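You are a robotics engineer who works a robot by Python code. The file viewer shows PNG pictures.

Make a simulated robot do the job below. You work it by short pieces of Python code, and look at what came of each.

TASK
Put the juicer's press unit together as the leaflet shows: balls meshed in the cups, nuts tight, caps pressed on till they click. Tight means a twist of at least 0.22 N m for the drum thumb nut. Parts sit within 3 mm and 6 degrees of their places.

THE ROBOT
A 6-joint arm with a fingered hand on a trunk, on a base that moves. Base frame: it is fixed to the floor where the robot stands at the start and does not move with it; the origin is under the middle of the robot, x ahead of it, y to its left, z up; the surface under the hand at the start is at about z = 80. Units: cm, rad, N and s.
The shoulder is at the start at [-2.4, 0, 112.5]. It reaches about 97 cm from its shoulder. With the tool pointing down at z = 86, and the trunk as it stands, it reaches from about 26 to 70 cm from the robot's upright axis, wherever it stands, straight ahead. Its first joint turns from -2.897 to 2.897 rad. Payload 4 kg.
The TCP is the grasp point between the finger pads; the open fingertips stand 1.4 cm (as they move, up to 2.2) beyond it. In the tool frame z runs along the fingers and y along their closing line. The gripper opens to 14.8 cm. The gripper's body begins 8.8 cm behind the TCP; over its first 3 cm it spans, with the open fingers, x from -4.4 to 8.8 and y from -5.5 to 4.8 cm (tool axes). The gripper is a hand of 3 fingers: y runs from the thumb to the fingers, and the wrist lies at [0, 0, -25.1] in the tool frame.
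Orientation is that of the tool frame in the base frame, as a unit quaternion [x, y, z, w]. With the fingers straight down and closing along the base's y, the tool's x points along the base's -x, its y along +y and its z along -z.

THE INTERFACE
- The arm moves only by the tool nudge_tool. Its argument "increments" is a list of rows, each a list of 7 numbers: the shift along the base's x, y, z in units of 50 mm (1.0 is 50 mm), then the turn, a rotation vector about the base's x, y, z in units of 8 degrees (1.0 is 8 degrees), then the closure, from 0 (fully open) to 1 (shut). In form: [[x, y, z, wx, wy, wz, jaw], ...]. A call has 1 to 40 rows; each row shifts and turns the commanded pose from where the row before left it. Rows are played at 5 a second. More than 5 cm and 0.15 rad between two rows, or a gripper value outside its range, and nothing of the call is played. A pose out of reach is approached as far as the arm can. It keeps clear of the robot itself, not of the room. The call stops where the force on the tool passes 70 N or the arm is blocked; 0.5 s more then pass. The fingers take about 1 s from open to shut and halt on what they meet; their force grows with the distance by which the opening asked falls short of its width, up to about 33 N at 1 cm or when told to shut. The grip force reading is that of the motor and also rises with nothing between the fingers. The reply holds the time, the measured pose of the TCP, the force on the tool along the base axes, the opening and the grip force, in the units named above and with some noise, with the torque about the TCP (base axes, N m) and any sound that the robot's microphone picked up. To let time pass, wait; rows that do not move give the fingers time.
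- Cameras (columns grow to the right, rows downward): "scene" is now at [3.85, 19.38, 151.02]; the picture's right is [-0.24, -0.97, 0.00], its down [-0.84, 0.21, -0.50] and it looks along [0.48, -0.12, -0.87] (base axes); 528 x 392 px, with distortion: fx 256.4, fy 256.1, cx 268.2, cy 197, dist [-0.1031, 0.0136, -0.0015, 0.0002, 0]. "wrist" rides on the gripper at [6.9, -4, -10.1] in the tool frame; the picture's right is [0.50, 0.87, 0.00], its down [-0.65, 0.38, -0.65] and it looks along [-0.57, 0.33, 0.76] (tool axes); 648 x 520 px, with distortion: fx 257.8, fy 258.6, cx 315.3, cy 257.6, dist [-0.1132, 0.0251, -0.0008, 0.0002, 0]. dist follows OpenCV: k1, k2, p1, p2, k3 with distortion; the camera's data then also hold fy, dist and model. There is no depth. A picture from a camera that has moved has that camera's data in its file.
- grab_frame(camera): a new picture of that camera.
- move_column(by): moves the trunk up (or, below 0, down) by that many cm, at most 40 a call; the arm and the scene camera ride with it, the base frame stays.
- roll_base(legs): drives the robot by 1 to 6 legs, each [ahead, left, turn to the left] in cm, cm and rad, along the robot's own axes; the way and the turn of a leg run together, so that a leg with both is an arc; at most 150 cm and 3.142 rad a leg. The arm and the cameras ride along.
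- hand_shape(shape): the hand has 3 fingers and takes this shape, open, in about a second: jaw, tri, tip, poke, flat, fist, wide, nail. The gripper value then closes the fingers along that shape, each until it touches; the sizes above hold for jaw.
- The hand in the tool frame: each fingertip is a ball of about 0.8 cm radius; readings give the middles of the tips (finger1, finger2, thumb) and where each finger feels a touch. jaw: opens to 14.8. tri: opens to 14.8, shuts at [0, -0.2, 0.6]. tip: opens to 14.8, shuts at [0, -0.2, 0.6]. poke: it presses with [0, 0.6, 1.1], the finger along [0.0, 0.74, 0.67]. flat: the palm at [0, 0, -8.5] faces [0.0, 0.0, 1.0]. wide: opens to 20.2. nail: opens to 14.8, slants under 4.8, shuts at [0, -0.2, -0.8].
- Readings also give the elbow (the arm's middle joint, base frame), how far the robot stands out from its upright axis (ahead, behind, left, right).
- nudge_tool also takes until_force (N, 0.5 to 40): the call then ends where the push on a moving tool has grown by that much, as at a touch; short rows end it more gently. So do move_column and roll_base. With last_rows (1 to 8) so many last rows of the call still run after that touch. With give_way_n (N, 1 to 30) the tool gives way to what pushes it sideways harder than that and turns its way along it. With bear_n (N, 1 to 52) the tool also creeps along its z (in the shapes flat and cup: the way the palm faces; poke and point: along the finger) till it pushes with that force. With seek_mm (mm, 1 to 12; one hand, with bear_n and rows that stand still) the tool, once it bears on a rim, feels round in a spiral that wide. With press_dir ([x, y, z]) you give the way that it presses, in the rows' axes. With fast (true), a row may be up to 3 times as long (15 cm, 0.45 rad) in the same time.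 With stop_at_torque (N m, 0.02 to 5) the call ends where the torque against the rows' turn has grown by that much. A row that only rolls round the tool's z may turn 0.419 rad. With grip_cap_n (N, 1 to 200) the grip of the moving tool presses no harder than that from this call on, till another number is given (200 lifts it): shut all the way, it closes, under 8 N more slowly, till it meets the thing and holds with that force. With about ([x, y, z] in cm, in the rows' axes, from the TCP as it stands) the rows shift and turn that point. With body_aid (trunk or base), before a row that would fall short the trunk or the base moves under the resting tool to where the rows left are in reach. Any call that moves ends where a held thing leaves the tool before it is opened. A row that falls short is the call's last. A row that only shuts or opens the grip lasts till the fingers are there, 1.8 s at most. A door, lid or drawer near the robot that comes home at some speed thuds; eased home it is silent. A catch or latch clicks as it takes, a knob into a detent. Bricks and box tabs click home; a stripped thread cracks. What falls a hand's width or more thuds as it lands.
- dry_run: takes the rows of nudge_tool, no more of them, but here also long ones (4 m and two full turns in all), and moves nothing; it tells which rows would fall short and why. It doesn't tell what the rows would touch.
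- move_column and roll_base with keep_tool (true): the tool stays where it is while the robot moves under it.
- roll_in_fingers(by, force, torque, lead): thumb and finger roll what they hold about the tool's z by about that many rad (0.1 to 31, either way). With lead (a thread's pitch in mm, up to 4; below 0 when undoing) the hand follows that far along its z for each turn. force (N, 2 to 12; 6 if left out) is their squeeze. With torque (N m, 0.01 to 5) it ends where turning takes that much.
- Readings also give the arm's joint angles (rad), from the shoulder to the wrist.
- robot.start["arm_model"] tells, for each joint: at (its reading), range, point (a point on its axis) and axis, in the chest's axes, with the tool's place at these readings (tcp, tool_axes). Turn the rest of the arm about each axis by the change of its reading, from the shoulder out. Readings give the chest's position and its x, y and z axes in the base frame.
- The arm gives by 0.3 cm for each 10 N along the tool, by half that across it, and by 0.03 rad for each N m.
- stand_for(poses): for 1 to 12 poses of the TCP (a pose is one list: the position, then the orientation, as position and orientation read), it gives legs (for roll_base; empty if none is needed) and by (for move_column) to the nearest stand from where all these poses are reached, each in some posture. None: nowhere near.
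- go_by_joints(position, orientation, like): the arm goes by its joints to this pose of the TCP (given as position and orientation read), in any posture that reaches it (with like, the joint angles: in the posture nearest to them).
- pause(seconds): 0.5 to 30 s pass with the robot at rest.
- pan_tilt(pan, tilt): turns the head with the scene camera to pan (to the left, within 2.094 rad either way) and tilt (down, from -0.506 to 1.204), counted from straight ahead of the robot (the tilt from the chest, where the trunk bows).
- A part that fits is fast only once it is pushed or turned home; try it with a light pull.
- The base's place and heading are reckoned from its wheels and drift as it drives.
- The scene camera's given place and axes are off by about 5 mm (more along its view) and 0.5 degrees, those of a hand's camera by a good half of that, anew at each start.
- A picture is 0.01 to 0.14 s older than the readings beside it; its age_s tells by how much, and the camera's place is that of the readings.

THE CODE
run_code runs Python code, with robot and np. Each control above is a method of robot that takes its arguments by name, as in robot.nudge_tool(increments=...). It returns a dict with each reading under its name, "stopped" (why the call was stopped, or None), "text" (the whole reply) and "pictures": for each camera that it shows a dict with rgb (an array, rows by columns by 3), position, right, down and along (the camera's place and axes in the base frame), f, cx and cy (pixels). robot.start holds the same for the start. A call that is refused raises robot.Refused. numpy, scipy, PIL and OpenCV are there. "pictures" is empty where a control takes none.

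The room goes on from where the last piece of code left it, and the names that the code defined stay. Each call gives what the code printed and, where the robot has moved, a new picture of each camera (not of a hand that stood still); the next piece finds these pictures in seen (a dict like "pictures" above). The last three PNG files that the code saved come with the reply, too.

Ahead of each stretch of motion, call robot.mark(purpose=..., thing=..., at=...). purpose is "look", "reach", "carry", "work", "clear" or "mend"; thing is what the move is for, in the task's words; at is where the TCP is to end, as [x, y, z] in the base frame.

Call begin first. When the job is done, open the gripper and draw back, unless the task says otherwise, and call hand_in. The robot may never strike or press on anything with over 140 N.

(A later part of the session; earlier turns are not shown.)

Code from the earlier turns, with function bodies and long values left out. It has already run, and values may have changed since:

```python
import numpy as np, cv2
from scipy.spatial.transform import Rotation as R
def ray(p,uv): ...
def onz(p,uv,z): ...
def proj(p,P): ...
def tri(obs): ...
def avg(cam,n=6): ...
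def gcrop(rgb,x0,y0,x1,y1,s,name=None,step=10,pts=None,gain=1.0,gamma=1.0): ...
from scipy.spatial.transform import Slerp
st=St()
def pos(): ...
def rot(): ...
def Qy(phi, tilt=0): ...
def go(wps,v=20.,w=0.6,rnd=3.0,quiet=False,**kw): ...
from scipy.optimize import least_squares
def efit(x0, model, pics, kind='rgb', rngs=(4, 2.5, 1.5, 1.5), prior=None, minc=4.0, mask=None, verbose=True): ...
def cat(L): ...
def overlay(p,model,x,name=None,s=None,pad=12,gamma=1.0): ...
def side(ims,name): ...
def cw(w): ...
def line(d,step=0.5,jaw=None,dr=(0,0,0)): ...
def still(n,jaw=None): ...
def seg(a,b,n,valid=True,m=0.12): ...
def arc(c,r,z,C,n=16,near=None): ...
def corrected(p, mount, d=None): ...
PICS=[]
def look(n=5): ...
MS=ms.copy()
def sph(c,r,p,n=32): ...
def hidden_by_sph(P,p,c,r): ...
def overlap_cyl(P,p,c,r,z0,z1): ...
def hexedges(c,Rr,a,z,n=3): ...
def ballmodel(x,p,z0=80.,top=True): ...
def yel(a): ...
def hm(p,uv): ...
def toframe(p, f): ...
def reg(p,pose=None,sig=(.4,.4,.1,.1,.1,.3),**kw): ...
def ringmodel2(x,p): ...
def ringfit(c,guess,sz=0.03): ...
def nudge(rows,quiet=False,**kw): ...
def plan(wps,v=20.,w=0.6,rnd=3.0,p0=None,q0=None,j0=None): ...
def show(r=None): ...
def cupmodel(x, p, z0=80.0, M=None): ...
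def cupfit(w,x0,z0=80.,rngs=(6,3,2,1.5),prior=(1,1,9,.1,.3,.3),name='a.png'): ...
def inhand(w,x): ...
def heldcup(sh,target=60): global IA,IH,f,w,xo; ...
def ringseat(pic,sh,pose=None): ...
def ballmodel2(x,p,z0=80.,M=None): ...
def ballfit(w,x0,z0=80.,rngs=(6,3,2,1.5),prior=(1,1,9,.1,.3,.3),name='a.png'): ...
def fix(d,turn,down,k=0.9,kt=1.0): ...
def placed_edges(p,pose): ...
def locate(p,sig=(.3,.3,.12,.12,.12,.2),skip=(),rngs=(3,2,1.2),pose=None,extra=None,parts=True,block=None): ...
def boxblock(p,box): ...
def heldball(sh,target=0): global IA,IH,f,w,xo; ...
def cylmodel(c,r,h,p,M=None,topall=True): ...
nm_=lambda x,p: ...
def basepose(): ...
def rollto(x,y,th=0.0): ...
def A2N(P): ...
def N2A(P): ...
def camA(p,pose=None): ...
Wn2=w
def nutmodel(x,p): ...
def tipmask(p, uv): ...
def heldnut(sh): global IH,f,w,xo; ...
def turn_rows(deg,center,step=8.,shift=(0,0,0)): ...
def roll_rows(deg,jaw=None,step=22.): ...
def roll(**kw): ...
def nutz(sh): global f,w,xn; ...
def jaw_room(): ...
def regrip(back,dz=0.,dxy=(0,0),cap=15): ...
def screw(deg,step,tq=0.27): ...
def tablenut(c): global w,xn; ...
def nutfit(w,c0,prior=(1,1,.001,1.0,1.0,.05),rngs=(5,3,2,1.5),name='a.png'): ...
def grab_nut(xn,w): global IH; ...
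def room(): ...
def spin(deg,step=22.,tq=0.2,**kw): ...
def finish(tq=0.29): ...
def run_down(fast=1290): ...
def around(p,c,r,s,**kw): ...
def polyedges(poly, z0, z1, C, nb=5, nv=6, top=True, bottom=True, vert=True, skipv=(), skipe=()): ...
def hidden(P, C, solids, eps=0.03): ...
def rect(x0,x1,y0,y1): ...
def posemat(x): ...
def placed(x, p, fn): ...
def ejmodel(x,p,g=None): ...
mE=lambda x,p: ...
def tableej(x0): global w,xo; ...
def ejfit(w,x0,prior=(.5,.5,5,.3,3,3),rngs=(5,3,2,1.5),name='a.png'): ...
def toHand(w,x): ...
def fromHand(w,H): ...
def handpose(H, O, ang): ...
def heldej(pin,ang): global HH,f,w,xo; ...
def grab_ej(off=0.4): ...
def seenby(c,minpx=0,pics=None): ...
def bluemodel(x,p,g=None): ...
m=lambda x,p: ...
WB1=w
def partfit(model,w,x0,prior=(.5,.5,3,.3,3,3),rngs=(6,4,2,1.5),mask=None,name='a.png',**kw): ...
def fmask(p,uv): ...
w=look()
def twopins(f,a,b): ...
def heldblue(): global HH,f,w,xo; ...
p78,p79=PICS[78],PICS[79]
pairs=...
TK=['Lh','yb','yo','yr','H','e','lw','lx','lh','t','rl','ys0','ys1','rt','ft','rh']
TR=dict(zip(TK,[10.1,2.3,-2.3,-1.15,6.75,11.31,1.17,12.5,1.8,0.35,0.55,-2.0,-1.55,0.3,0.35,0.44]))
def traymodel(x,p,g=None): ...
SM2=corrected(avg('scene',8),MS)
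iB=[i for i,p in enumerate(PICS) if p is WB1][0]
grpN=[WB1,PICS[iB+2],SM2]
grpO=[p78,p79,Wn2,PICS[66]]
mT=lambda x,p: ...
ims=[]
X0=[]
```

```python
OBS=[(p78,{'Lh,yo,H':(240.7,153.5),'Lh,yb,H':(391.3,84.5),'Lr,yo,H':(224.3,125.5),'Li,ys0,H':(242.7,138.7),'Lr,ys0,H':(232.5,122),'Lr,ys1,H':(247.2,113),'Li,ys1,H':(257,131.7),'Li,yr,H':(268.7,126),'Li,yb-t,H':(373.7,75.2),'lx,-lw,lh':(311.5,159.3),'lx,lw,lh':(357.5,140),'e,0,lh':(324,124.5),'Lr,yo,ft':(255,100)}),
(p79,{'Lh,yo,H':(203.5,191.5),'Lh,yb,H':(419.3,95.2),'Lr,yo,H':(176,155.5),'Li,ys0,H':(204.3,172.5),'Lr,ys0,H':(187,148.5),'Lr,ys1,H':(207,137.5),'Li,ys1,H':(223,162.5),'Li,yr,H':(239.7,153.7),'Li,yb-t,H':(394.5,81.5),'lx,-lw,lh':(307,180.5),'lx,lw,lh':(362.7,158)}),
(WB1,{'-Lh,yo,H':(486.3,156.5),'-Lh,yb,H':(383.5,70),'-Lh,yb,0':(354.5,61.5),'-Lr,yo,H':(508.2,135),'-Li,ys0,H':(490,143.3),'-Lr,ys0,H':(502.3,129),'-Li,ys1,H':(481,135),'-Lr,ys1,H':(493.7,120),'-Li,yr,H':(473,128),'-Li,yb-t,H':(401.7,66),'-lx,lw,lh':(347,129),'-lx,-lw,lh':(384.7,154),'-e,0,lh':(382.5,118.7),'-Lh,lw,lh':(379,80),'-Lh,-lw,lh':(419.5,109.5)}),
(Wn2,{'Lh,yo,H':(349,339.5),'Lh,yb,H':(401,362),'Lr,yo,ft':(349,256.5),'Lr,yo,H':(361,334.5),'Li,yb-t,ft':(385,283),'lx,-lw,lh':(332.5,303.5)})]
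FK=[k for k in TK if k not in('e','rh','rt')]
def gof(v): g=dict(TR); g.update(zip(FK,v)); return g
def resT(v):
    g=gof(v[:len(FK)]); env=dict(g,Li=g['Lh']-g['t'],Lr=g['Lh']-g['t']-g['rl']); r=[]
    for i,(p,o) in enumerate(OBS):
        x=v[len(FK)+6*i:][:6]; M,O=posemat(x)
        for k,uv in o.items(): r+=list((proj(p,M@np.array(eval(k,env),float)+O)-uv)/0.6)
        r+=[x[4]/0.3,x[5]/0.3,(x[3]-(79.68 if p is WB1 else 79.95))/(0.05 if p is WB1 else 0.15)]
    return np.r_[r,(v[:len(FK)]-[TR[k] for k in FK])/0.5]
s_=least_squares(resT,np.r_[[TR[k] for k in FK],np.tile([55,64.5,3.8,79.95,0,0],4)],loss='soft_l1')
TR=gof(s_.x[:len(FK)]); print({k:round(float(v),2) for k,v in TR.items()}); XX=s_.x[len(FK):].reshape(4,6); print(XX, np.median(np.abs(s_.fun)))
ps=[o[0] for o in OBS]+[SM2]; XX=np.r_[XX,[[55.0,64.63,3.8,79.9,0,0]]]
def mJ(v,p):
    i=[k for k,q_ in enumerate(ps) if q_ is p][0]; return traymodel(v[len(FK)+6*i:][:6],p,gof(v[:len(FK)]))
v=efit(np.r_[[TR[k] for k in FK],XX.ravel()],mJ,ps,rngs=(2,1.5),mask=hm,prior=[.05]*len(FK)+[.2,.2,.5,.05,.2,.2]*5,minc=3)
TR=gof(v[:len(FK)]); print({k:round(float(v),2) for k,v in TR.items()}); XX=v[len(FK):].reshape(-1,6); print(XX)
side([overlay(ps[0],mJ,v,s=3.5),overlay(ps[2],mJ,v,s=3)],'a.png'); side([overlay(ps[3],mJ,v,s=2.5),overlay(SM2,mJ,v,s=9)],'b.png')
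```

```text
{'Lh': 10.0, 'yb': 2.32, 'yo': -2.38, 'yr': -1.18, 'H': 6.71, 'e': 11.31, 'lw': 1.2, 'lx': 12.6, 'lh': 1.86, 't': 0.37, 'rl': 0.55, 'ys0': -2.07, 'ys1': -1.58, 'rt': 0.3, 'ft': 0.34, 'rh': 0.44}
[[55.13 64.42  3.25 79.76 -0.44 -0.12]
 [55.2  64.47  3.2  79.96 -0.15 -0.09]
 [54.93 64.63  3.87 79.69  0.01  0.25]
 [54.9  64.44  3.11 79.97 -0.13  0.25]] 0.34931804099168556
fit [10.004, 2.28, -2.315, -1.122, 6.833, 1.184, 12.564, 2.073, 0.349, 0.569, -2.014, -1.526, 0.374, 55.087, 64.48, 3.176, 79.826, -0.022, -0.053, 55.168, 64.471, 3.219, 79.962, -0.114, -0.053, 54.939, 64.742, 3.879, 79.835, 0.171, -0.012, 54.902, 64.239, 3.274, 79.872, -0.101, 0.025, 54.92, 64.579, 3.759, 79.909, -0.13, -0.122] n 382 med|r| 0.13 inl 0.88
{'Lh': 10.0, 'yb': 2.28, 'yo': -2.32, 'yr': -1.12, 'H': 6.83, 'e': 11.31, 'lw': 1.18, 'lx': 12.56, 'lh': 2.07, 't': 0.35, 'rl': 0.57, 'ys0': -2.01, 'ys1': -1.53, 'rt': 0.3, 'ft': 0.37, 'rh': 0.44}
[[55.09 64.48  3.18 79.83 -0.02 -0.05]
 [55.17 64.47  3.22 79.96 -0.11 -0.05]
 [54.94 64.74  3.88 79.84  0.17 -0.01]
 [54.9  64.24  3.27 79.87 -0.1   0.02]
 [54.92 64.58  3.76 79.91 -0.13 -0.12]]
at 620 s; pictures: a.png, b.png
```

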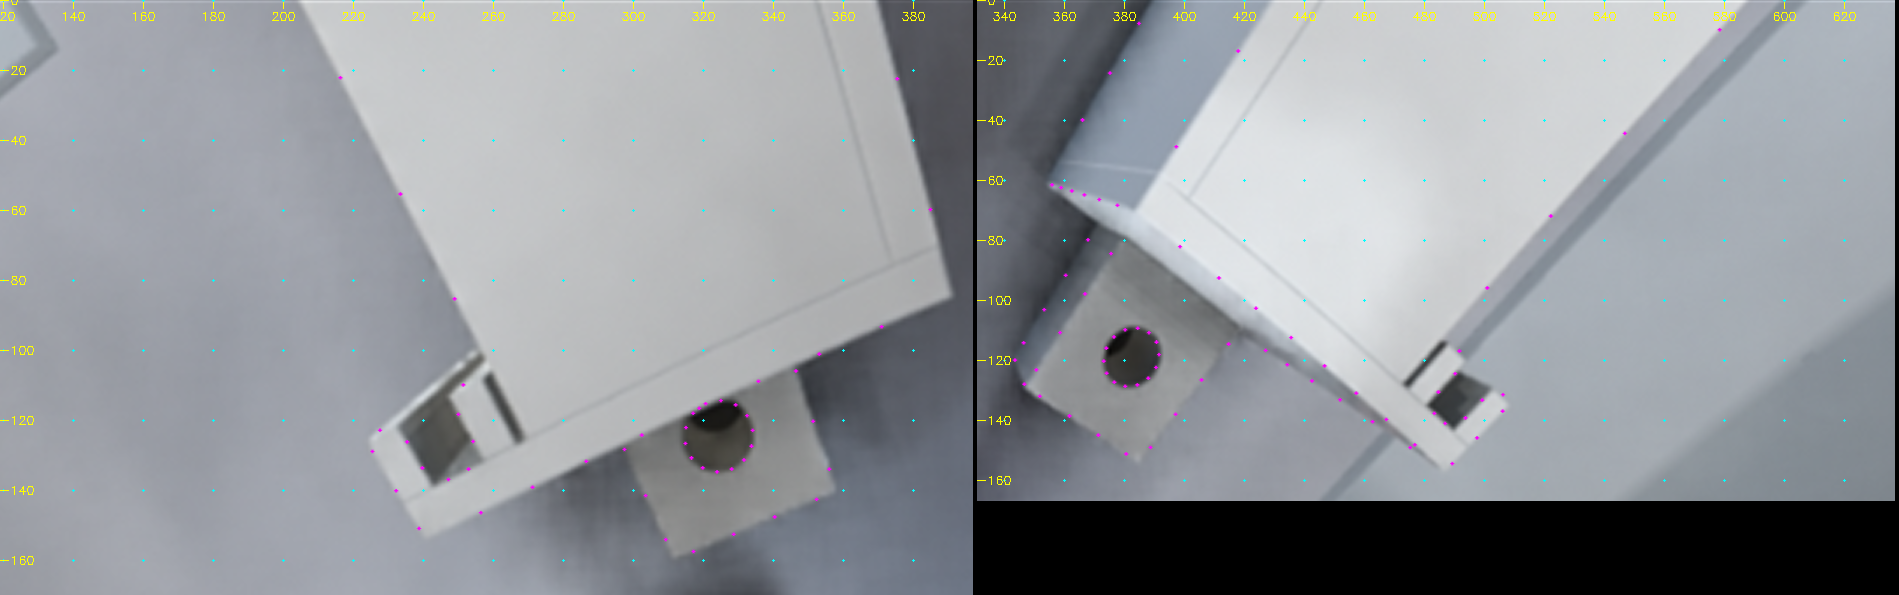

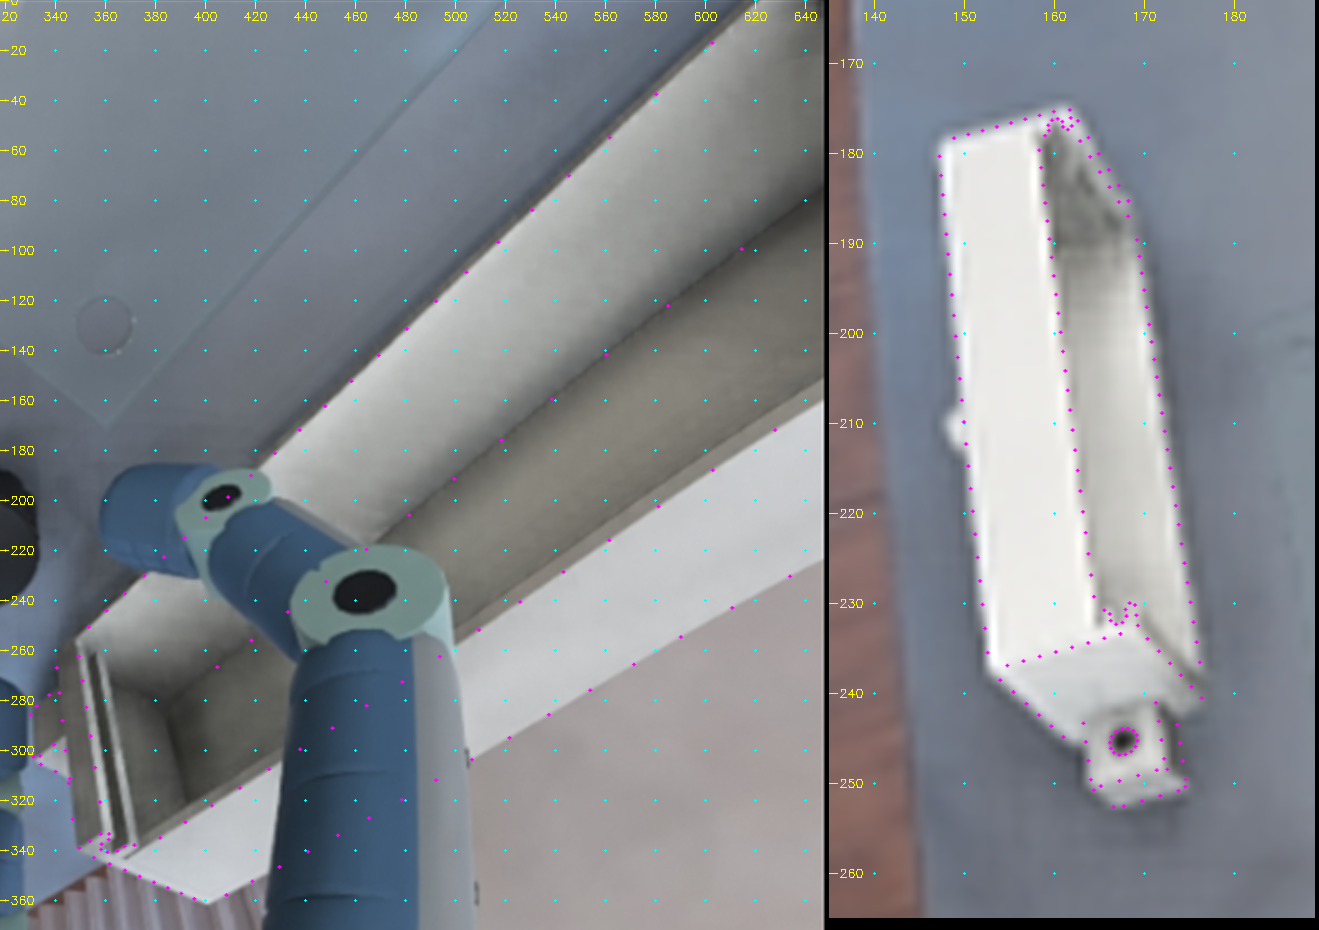

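```python
TR.update(yb=2.3,yo=-2.31,H=6.8,lh=2.0,lw=1.19)
xT=np.array([54.93,64.65,3.8,79.95,0,0]); M,O=posemat(xT)
T=O+M@[0,1.3,0]; T[2]=90.5
robot.mark(purpose='clear',thing='blue holder',at=(st.pc+[0.5,0,9]).tolist())
up=-st.qc.apply([0,0,1.])
rows=still(2,cw(3.4))+plan([(st.pc+up*3,None,cw(3.6)),(st.pc+[0.8,1,10],Qy(-222),cw(5)),([60,28,99.5],Qy(-120),cw(7)),(np.r_[T[:2]+[1,-6],95],Qy(0),cw(8.5)),(T,Qy(33.8))],v=18,w=0.735,rnd=1.5,j0=cw(3.4))
print(len(rows),robot.dry_run(increments=rows[:40])['text'][:100])
if len(rows)<=40:
    robot.mark(purpose='reach',thing='white tray',at=[T[0],T[1],86.7])
    nudge(rows); w=look()
    xo=efit(xT,traymodel,[w],rngs=(8,5,3,2,1.5),mask=hm,prior=[.5,.5,1,.2,.2,.2],minc=3); overlay(w,traymodel,xo,'a.png')
```

```text
38 every row is in reach
fingertips at the last pose, as now bent (base frame): [[53.0, 66.8, 90.2], [5
t 628.3 p [54.69, 65.93, 90.48] phi 32.9 zax [ 0.12 -0.34] F [0.4, 0.3, -0.6] T [0.02, 0.02, -0.03] w 8.58 gf 0.1
   | stops so far: 1
   err [-0.15 -0.02 -0.02]
fit [55.161, 64.683, 3.727, 79.743, -0.019, -0.235] n 113 med|r| 0.10 inl 0.99
at 628 s; pictures: scene, wrist, a.png
```

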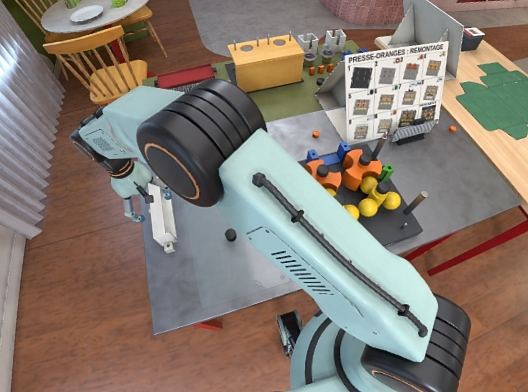

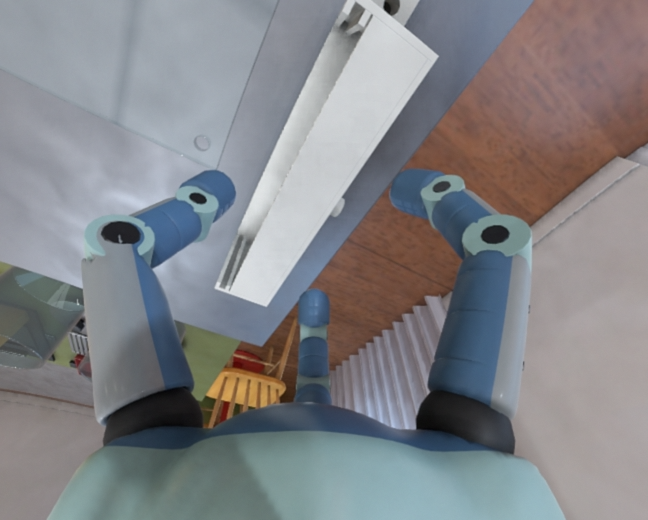

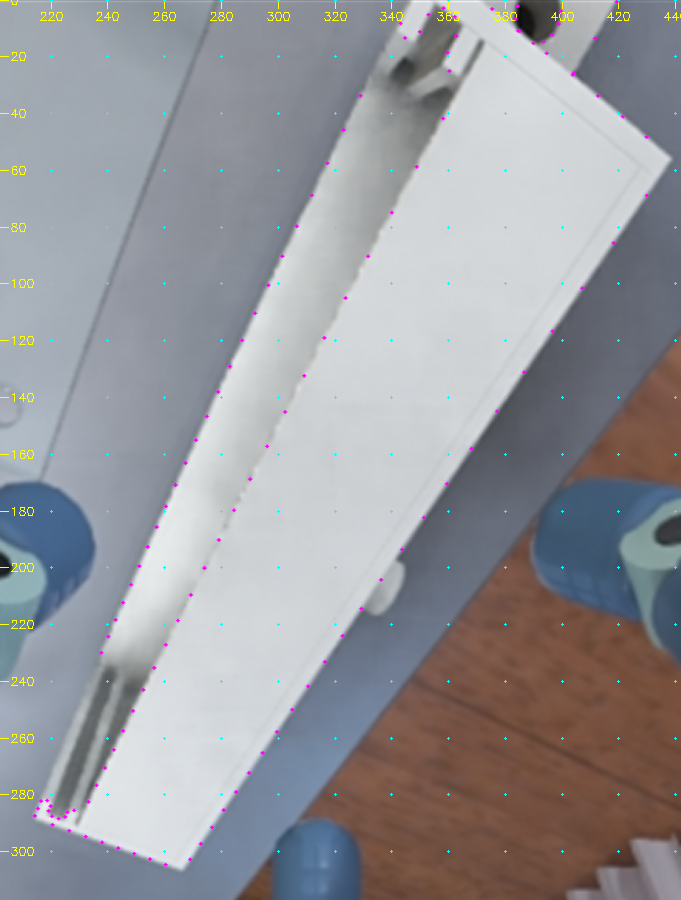

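```python
WT0=w; M,O=posemat(xo); d=O+M@[0,1.3,0]-w['tcp']; print(d)
qn=R.from_euler('z',0.6,degrees=True)*st.qc
go([(st.pc+[d[0]*0.9,d[1]*0.9,-1.3],qn),(st.pc+[d[0]*0.9,d[1]*0.9,-3.9],None,cw(7.4))],v=7,rnd=0.5,quiet=True)
nudge(still(3,1.0),grip_cap_n=16); print(st.r['fingertips'])
def fmask2(p,uv): return fmask(p,uv)&hm(p,uv)
w=look(); xo=partfit(traymodel,w,xo,mask=fmask2,rngs=(10,7,4,2,1.5),prior=(.5,.5,3,.3,3,1)); HH=toHand(w,xo); print(HH[1])
```

```text
[  0.39   0.05 -10.74]
t 632.1 p [54.94, 65.9, 86.74] phi 33.4 zax [ 0.12 -0.23] F [0.3, 1.2, 0.7] T [0.03, -0.02, -0.02] w 4.14 gf 0.0
   | mean force: [0.2, 0.35, 0.19]
   | touch: [-, [-1.81, 0.59, 0.67], [0.03, -2.82, 0.06]]
   | stops so far: 1
   err [-0.25 -0.09  0.14]
[[2.83, 1.54, 0.59], [-1.81, 1.26, 0.72], [0.01, -3.24, 0.63]]
fit [55.17, 64.2, 3.448, 79.867, 0.02, -0.243] n 61 med|r| 0.12 inl 0.97
[-0.11 -1.68  6.88]
at 632 s; pictures: scene, wrist, a.png
```

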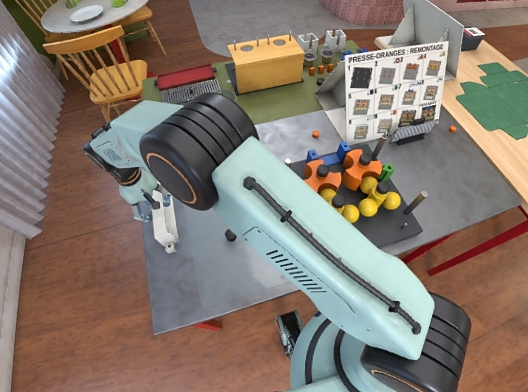

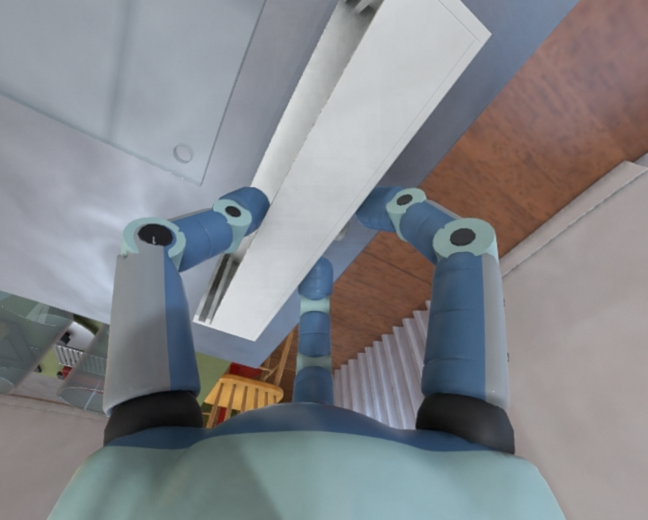

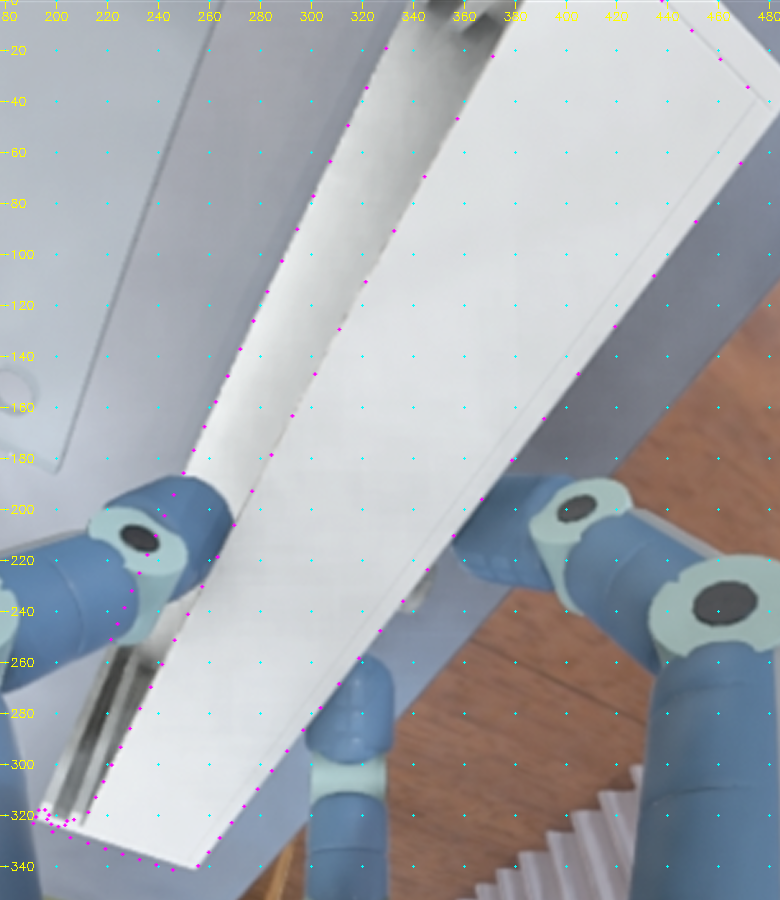

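```python
print(st.r['text'])
nudge(still(4,1.0),grip_cap_n=16); print(st.r['fingertips'])
```

```text
time_s: 632.1
position: [54.94, 65.9, 86.74]
orientation: [-0.03, 1.0, -0.002, 0.001]
contact_force: [0.3, 1.2, 0.7]
mean force: [0.2, 0.35, 0.19]
wrist_torque: [0.03, -0.02, -0.02]
grip_width: 4.14
grip_force: 0.0
shape: tip
fingertips: [[2.83, 1.54, 0.59], [-1.81, 1.26, 0.72], [0.01, -3.24, 0.63]]
touch: [-, [-1.81, 0.59, 0.67], [0.03, -2.82, 0.06]]
joint angles: [-0.749, 0.923, 0.0, 1.171, -0.113, 0.955, -0.822]
elbow: [33.9, 44.47, 128.88]
joints allow a turn about the tool's z of: [3.84, -2.094]
trunk travel left (down, up): [-27.5, 4.2]
robot x, y, heading: [10.36, 22.56, -0.002]
stands out: [50.6, 27.8, 49.5, 26.0]
chest position: [4.75, 22.69, 112.91]
chest axes: [[0.9912, -0.0045, -0.1323], [0.0045, 1.0, 0.0], [0.1323, -0.0006, 0.9912]]
head pan, tilt: [-0.239, 1.051]
stops so far: 1
t 633.4 p [54.93, 65.9, 86.71] phi 33.3 zax [ 0.12 -0.23] F [-0.1, -0.3, -1.0] T [0.04, 0.01, -0.01] w 2.29 gf 15.9
   | mean force: [-0.15, 0.2, 0.18]
   | touch: [-, [0.21, 0.17, -0.07], [0.08, -1.13, 0.47]]
   | stops so far: 1
   err [-0.26 -0.09  0.11]
[[1.03, 0.5, 0.12], [-0.12, 0.33, 0.11], [0.02, -1.49, 0.16]]
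at 633 s; pictures: scene, wrist
```

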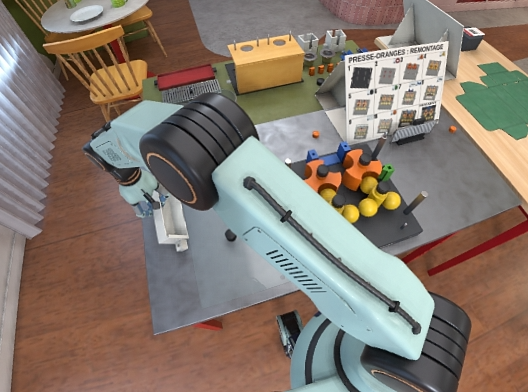

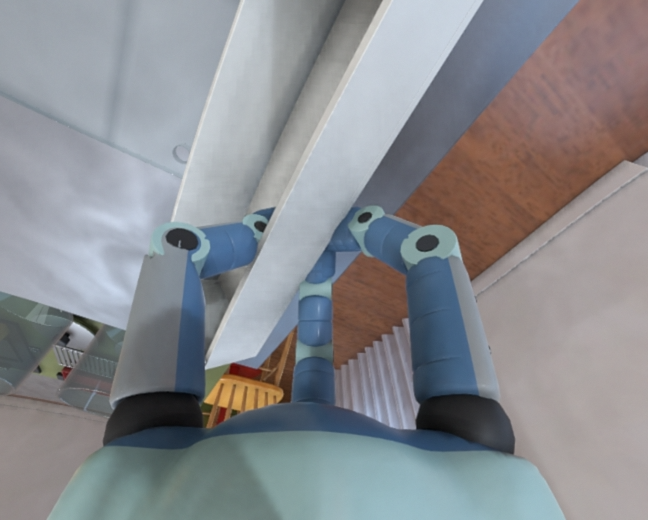

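```python
w=look(); WT1=w; s=corrected(avg('scene',8),MS); ST1=s
side([gcrop(w['rgb'],120,0,520,400,2.5,step=20),gcrop(s['rgb'],110,170,220,270,8)],'a.png')
print(st.r['text'])
```

```text
time_s: 633.4
position: [54.93, 65.9, 86.71]
orientation: [-0.029, 1.0, -0.002, 0.001]
contact_force: [-0.1, -0.3, -1.0]
mean force: [-0.15, 0.2, 0.18]
wrist_torque: [0.04, 0.01, -0.01]
grip_width: 2.29
grip_force: 15.9
shape: tip
fingertips: [[1.03, 0.5, 0.12], [-0.12, 0.33, 0.11], [0.02, -1.49, 0.16]]
touch: [-, [0.21, 0.17, -0.07], [0.08, -1.13, 0.47]]
joint angles: [-0.749, 0.925, 0.0, 1.171, -0.113, 0.953, -0.822]
elbow: [33.9, 44.47, 128.88]
joints allow a turn about the tool's z of: [3.84, -2.094]
trunk travel left (down, up): [-27.5, 4.2]
robot x, y, heading: [10.36, 22.56, -0.002]
stands out: [50.6, 27.8, 49.4, 26.0]
chest position: [4.75, 22.69, 112.91]
chest axes: [[0.9912, -0.0044, -0.1323], [0.0045, 1.0, -0.0001], [0.1323, -0.0005, 0.9912]]
head pan, tilt: [-0.239, 1.051]
stops so far: 1
at 633 s; pictures: a.png
```

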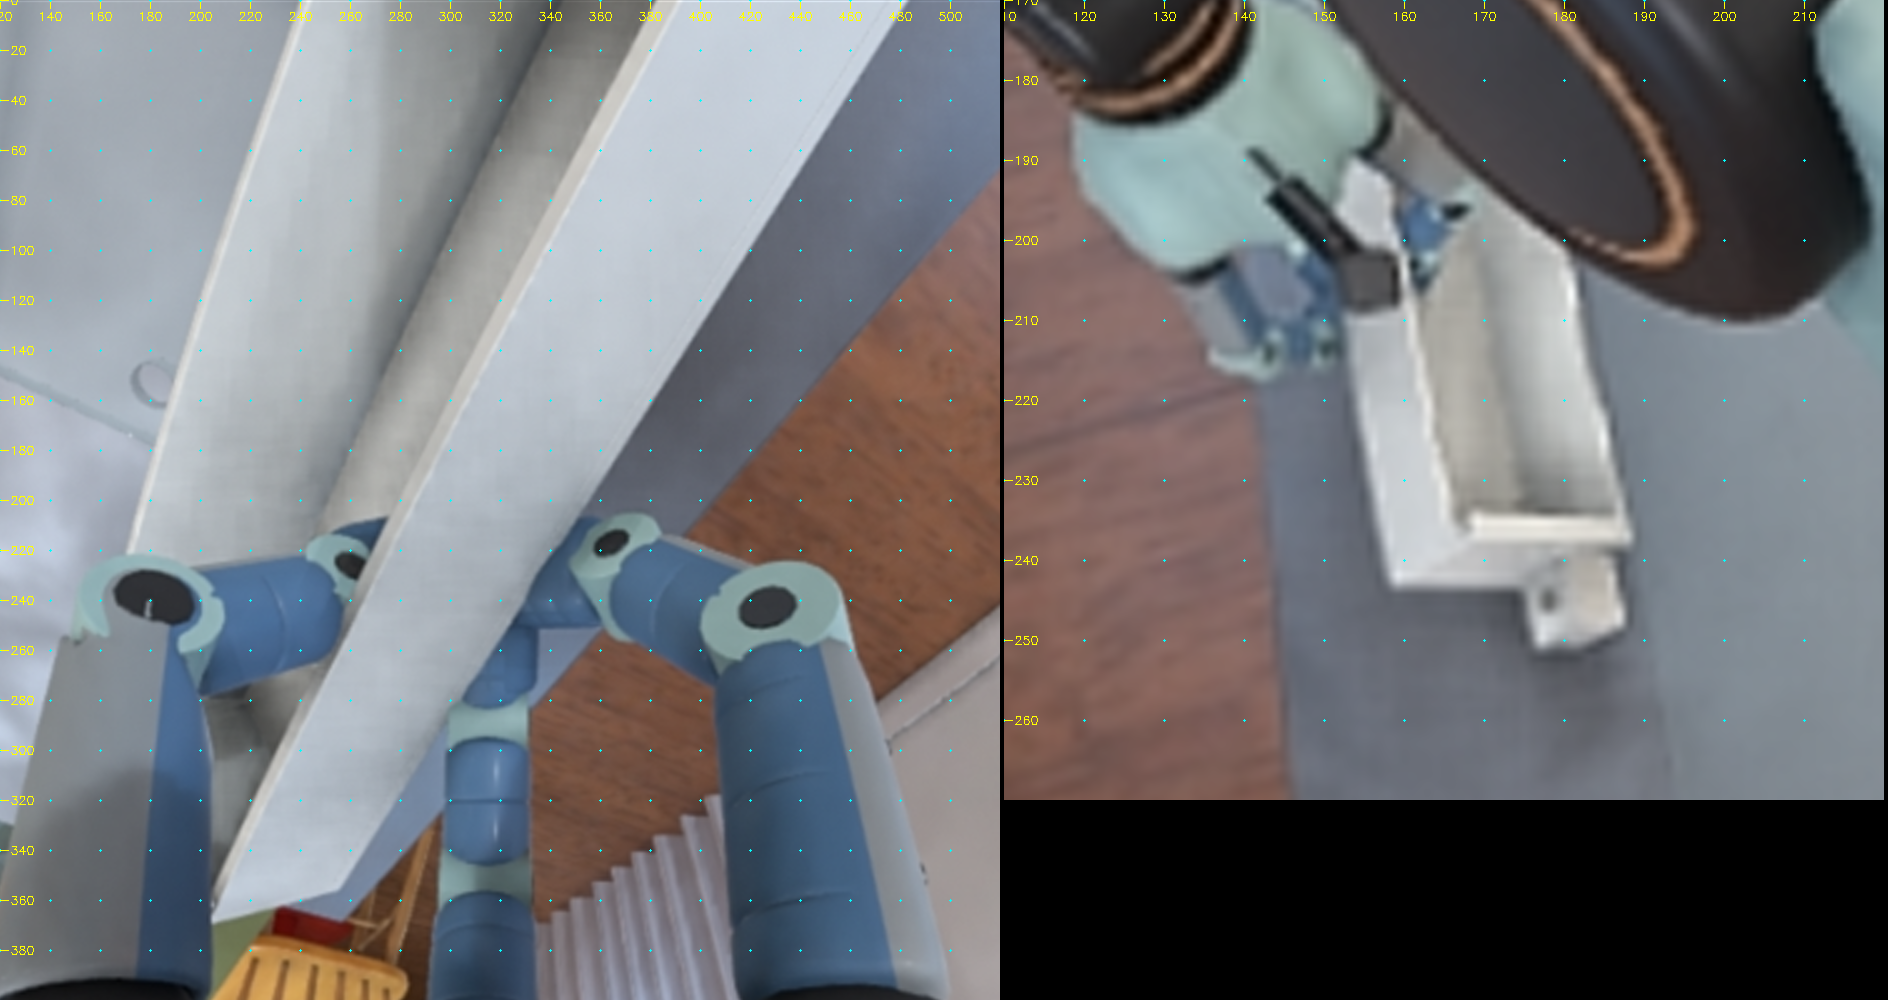

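```python
g=TR; env=dict(g,Li=g['Lh']-g['t'])
pts=[(s,'-Lh,yb,H',(158.5,243.3)),(s,'-Lh,yo,H',(168,235.5)),(s,'-Lh,yo,0',(188.3,236.7)),(s,'-e,0,lh',(178.3,245)),(w,'Lh,yb,H',(255.5,355.5))]
lines=[(w,(g['yb'],g['H']),[(483,0),(405,120),(335,228)]),(w,(g['yr'],g['H']),[(393,0),(318,140),(248,280)]),(w,(g['yo'],0),[(237,0),(200,120),(171,218)]),(w,(g['yb']-g['t'],g['ft']),[(345,0),(287,120),(250,200)])]
def res_(x):
    M,O=posemat(x); r=[]
    for p,k,uv in pts: r+=list(proj(p,M@np.array(eval(k,env),float)+O)-uv)
    for p,(y,z),L in lines:
        A=M@[0,y,z]+O; n=np.cross(M[:,0],A-p['position']); n/=np.linalg.norm(n)
        for uv in L: r.append(258*(ray(p,uv)[0]@n))
    return np.array(r)
s_=least_squares(res_,[55,61,3.5,83,-45,0],loss='soft_l1'); xo=s_.x; print(xo,np.abs(s_.fun).round(1))
M,O=posemat(xo)
for k in ['0,yb,0','0,yo,0','0,yb,H','0,yr,H','0,yr,H-t']: print(k,(M@np.array(eval(k,env),float)+O).round(2))
for t in st.r['fingertips']: P=w['tcp']+w['q'].apply(t); print('tip',P.round(2),((P-O)@M).round(2))
side([overlay(w,traymodel,xo,s=2.2),overlay(s,traymodel,xo,s=8)],'a.png')
```

```text
[ 54.54  60.42   1.86  82.65 -33.52 -10.32] [0.4 0.9 0.7 0.8 0.3 0.2 0.1 0.9 0.3 0.4 0.7 0.3 1.2 0.1 0.2 0.5 0.9 0.9 0.1 0.7 0.1 0.9]
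0,yb,0 [54.58 62.33 81.38]
0,yo,0 [54.5  58.5  83.93]
0,yb,H [53.43 66.07 86.94]
0,yr,H [53.37 63.22 88.84]
0,yr,H-t [53.43 63.03 88.55]
tip [53.87 66.34 86.59] [0.4  2.73 6.58]
tip [55.03 66.24 86.6 ] [1.54 2.66 6.34]
tip [55.   64.41 86.56] [1.35 1.17 5.31]
at 633 s; pictures: a.png
```

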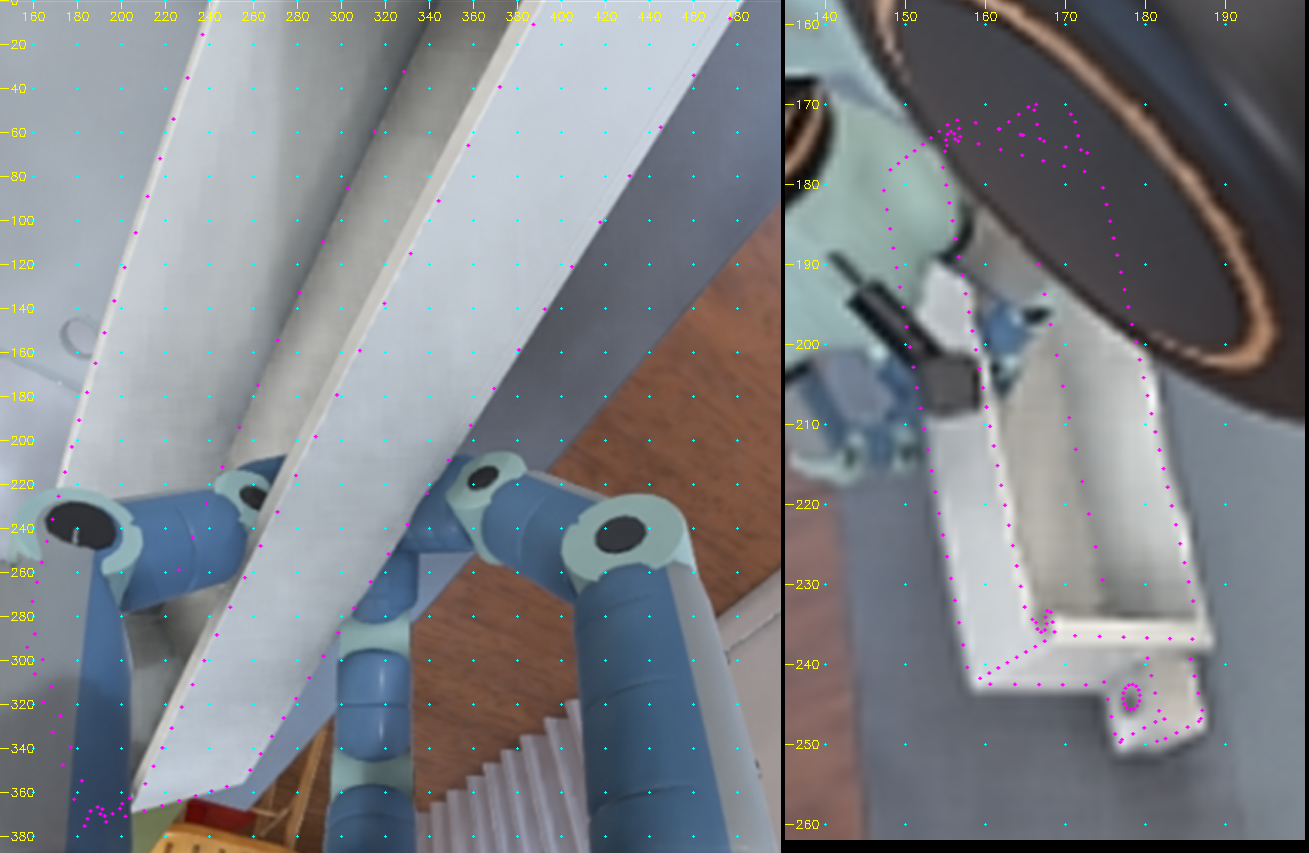

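```python
x=efit(xo,traymodel,[w],rngs=(3,2,1.5),mask=fmask2,prior=(.3,.3,1,.3,1,1),minc=3); print(x); xo=x
HH=toHand(w,xo)
CORN=np.array([[a*10,b*2.3,0] for a in (1,-1) for b in (1,-1)]+[[a*12.56,b*1.2,0] for a in (1,-1) for b in (1,-1)]+[[0,4.3,0.5]])
T,q=handpose(HH,[54.3,64.6,80.25],3.0); print(T,q.apply([0,0,1.]))
rows=plan([((st.pc+T)/2+[0,0,0.45],Slerp([0,1],R.concatenate([st.qc,q]))(0.5)),(T,q)],v=5,w=0.3,rnd=1.5,p0=pos(),q0=rot()); print(len(rows),robot.dry_run(increments=rows)['text'])
p_=pos().copy(); q_=rot()
for r_ in rows:
    p_=p_+np.array(r_[:3])*5; q_=R.from_rotvec(np.array(r_[3:6])*np.radians(8))*q_
    Q=(q_*HH[0]).apply(CORN)+p_+q_.apply(HH[1]); i=Q[:,2].argmin(); print(p_.round(1),i,Q[i].round(2))
print(onz(PICS[-2],[201,185],80.3),onz(WT0,[217,168],80.3),onz(WT0,[276,0],80.3))
```

```text
fit [54.018, 60.363, 1.574, 82.809, -32.659, -10.667] n 57 med|r| 0.11 inl 0.93
[ 54.02  60.36   1.57  82.81 -32.66 -10.67]
[56.1  67.26 86.28] [-0.19  0.53 -0.83]
13 every row is in reach
fingertips at the last pose, as now bent (base frame): [[55.3, 67.6, 86.6], [56.4, 67.6, 86.4], [56.3, 66.1, 85.3]]
[55.  65.9 86.7] 2 [44.24 61.64 79.96]
[55.  66.  86.7] 2 [44.25 61.91 79.96]
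[55.2 66.1 86.8] 2 [44.28 62.34 79.98]
[55.3 66.3 86.8] 2 [44.3  62.8  80.02]
[55.4 66.4 86.8] 2 [44.33 63.26 80.08]
[55.6 66.5 86.8] 2 [44.34 63.72 80.13]
[55.7 66.7 86.8] 2 [44.34 64.19 80.16]
[55.8 66.8 86.7] 2 [44.31 64.67 80.17]
[55.9 66.9 86.6] 2 [44.27 65.14 80.16]
[56.  67.1 86.5] 2 [44.24 65.6  80.18]
[56.  67.2 86.4] 2 [44.21 66.03 80.21]
[56.1 67.2 86.3] 2 [44.2  66.29 80.24]
[56.1 67.3 86.3] 0 [64.17 67.42 80.25]
[58.96 59.07 80.3 ] [58.91 59.12 80.3 ] [47.12 58.27 80.3 ]
at 633 s; pictures: scene, wrist
```

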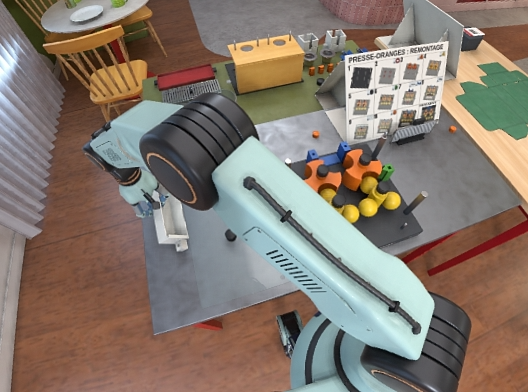

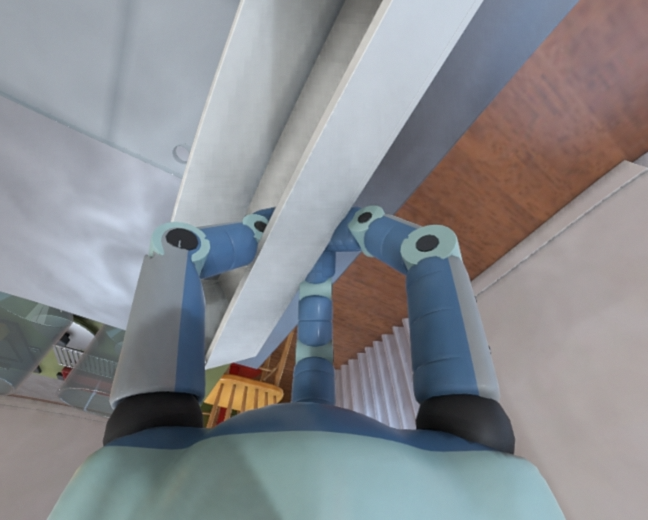

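```python
st.pc=pos(); st.qc=rot()
T,q=handpose(HH,[54.3,63.8,80.4],3.0); sl=Slerp([0,1],R.concatenate([st.qc,q]))
rows=plan([(st.pc+0.25*(T-st.pc)+[0,0,0.55],sl(0.25)),(st.pc+0.6*(T-st.pc)+[0,0,0.55],sl(0.6)),(T,q)],v=5,w=0.28,rnd=1.0)
robot.mark(purpose='mend',thing='white tray rolled in the grip: stand it upright again',at=T.tolist())
nudge(rows); print(st.r['fingertips'])
w=look(); xo=partfit(traymodel,w,fromHand(w,HH),mask=fmask2,rngs=(12,8,5,3,1.5),prior=(.5,.5,3,.5,5,5)); HH=toHand(w,xo)
```

```text
t 636.6 p [56.3, 66.49, 86.54] phi 32.2 zax [-10.76  30.43] F [-1.0, 0.5, -1.6] T [0.01, 0.0, -0.04] w 1.79 gf 16.1
   | touch: [-, [0.13, 0.15, -0.01], [0.0, -1.0, 0.6]]
   | stops so far: 1
   err [0.2  0.03 0.11]
[[0.94, 0.59, 0.2], [-0.08, 0.28, 0.22], [0.06, -1.37, 0.28]]
fit [54.842, 64.027, 3.684, 80.356, -0.338, -1.659] n 58 med|r| 0.10 inl 0.93
at 637 s; pictures: scene, wrist, a.png
```

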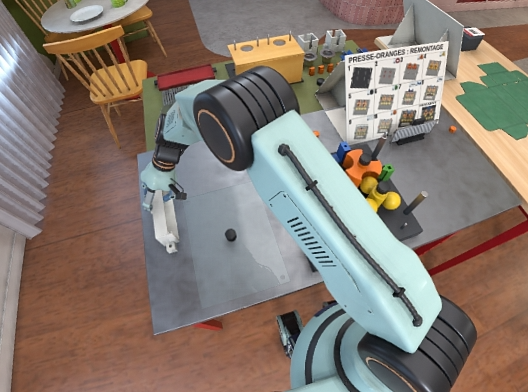

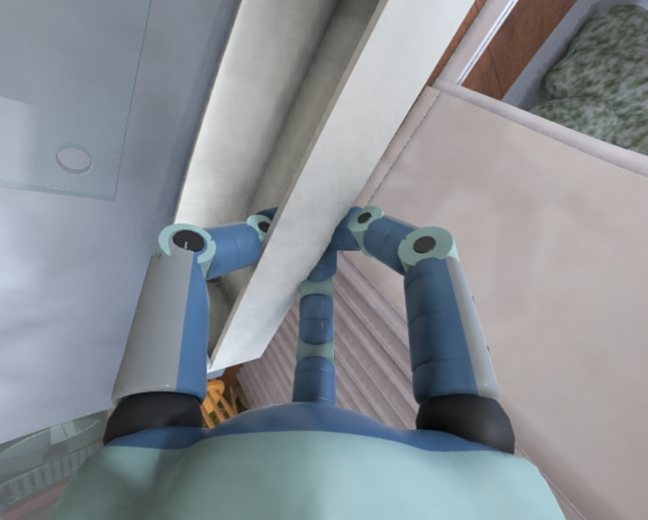

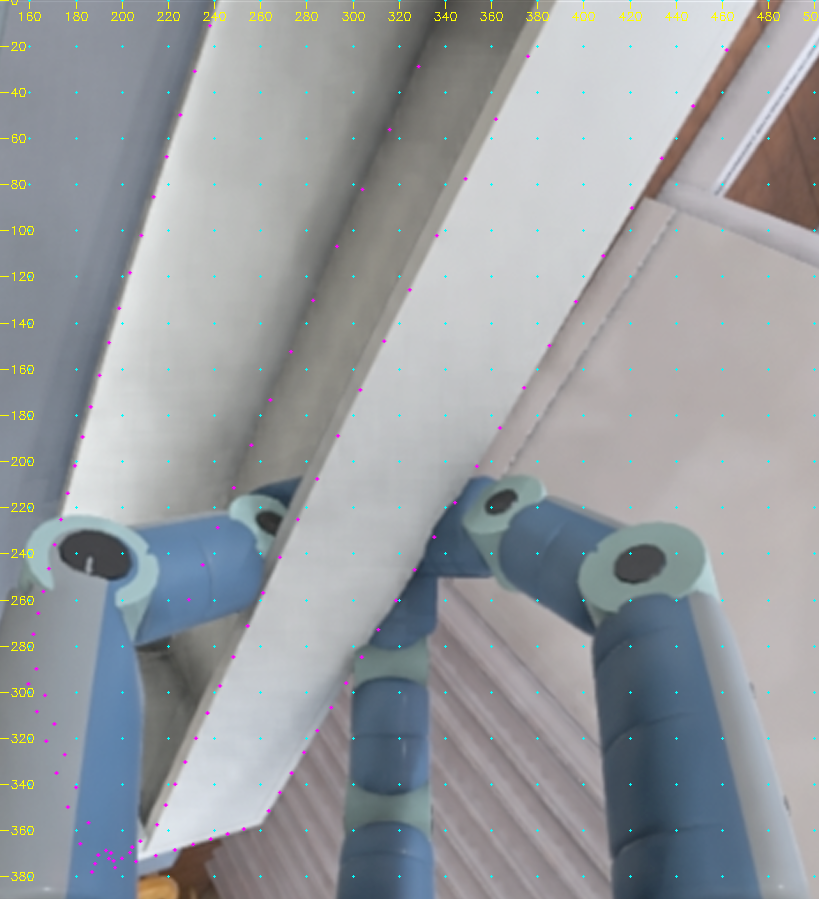

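```python
nudge(line([0,0,-0.4],0.15,dr=(0,1.0,0)),until_force=4,quiet=True); show()
M,O=posemat([54.84,64.03,3.68,79.95,0,0]); T=O+M@[0,1.3,0]; T[2]=87.3
rows=[still(1,cw(a))[0] for a in (3.0,4.5,6,7.5,8.5)]+plan([(T,Qy(33.7))],v=6,w=0.5,j0=cw(8.5))
robot.mark(purpose='mend',thing='white tray: take a new grip',at=T.tolist())
nudge(rows); print(st.r['fingertips'])
w=look(); xo=partfit(traymodel,w,[54.84,64.03,3.68,79.9,0,0],mask=hm,rngs=(14,10,6,3,1.5),prior=(.7,.7,3,.2,.2,.2))
```

```text
t 637.6 p [56.08, 66.6, 86.05] phi 31.7 zax [-11.61  30.59] F [0.6, 0.2, -1.8] T [0.05, 0.01, -0.02] w 1.79 gf 16.2
   | touch: [-, [0.14, 0.2, 0.02], [0.04, -0.96, 0.55]]
   | stops so far: 1
t 642.9 p [54.95, 65.27, 87.48] phi 34.0 zax [-0.24  0.22] F [-0.5, 0.6, 0.6] T [0.01, 0.0, -0.01] w 8.64 gf 0.1
   | stops so far: 1
   err [ 0.19 -0.06  0.18]
[[4.57, 2.65, 0.61], [-4.44, 2.52, 0.6], [0.05, -5.11, 0.58]]
fit [54.676, 63.952, 3.08, 79.89, -0.295, -0.04] n 102 med|r| 0.13 inl 0.96
at 643 s; pictures: scene, wrist, a.png
```

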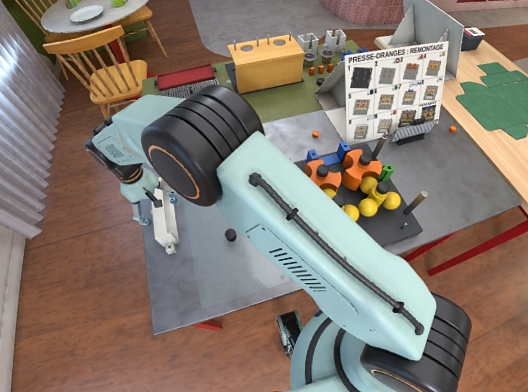

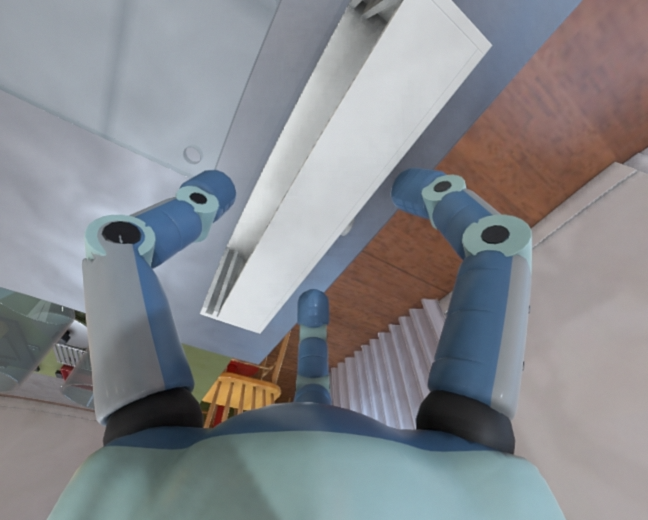

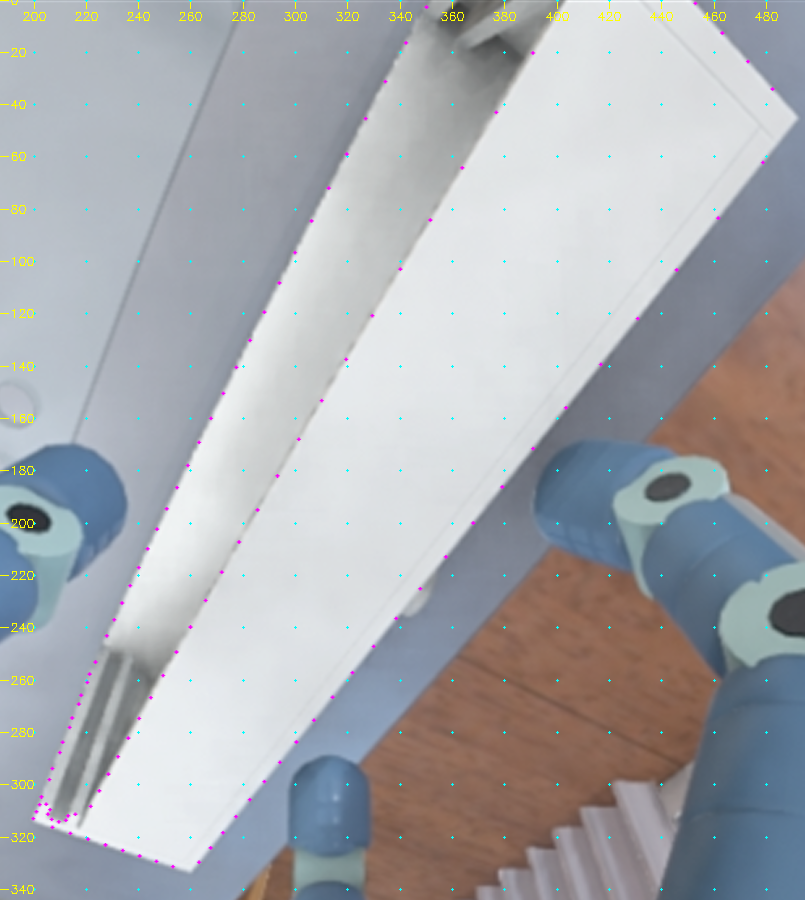

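```python
WT2=w; xT=xo.copy()
iT=[i for i,p in enumerate(PICS) if p is WT0][0]; pf=PICS[iT+1]
x=partfit(traymodel,pf,[54.85,64.2,3.45,79.8,0,0],mask=fmask2,rngs=(6,4,2,1.5),prior=(.5,.5,3,.3,3,1),name='b.png'); Hf=toHand(pf,x); print(Hf[1])
M,O=posemat(x)
for t in ([2.83,1.54,0.59],[-1.81,1.26,0.72],[0.01,-3.24,0.63],[-1.81,0.59,0.67],[0.03,-2.82,0.06]): print(((pf['tcp']+pf['q'].apply(t)-O)@M).round(2))
M,O=posemat(xT); print('now tcp in tray frame',((w['tcp']-O)@M).round(2))
gcrop(pf['rgb'],205,170,305,270,9,'a.png');
```

```text
fit [54.81, 64.181, 3.457, 79.862, 0.011, -0.273] n 70 med|r| 0.09 inl 1.00
[ 0.25 -1.68  6.88]
[-2.56  3.25  6.29]
[2.07 2.96 6.15]
[ 0.25 -1.54  6.26]
[2.07 2.29 6.2 ]
[ 0.24 -1.11  6.83]
now tcp in tray frame [0.35 1.26 7.6 ]
at 643 s; pictures: b.png, a.png
```

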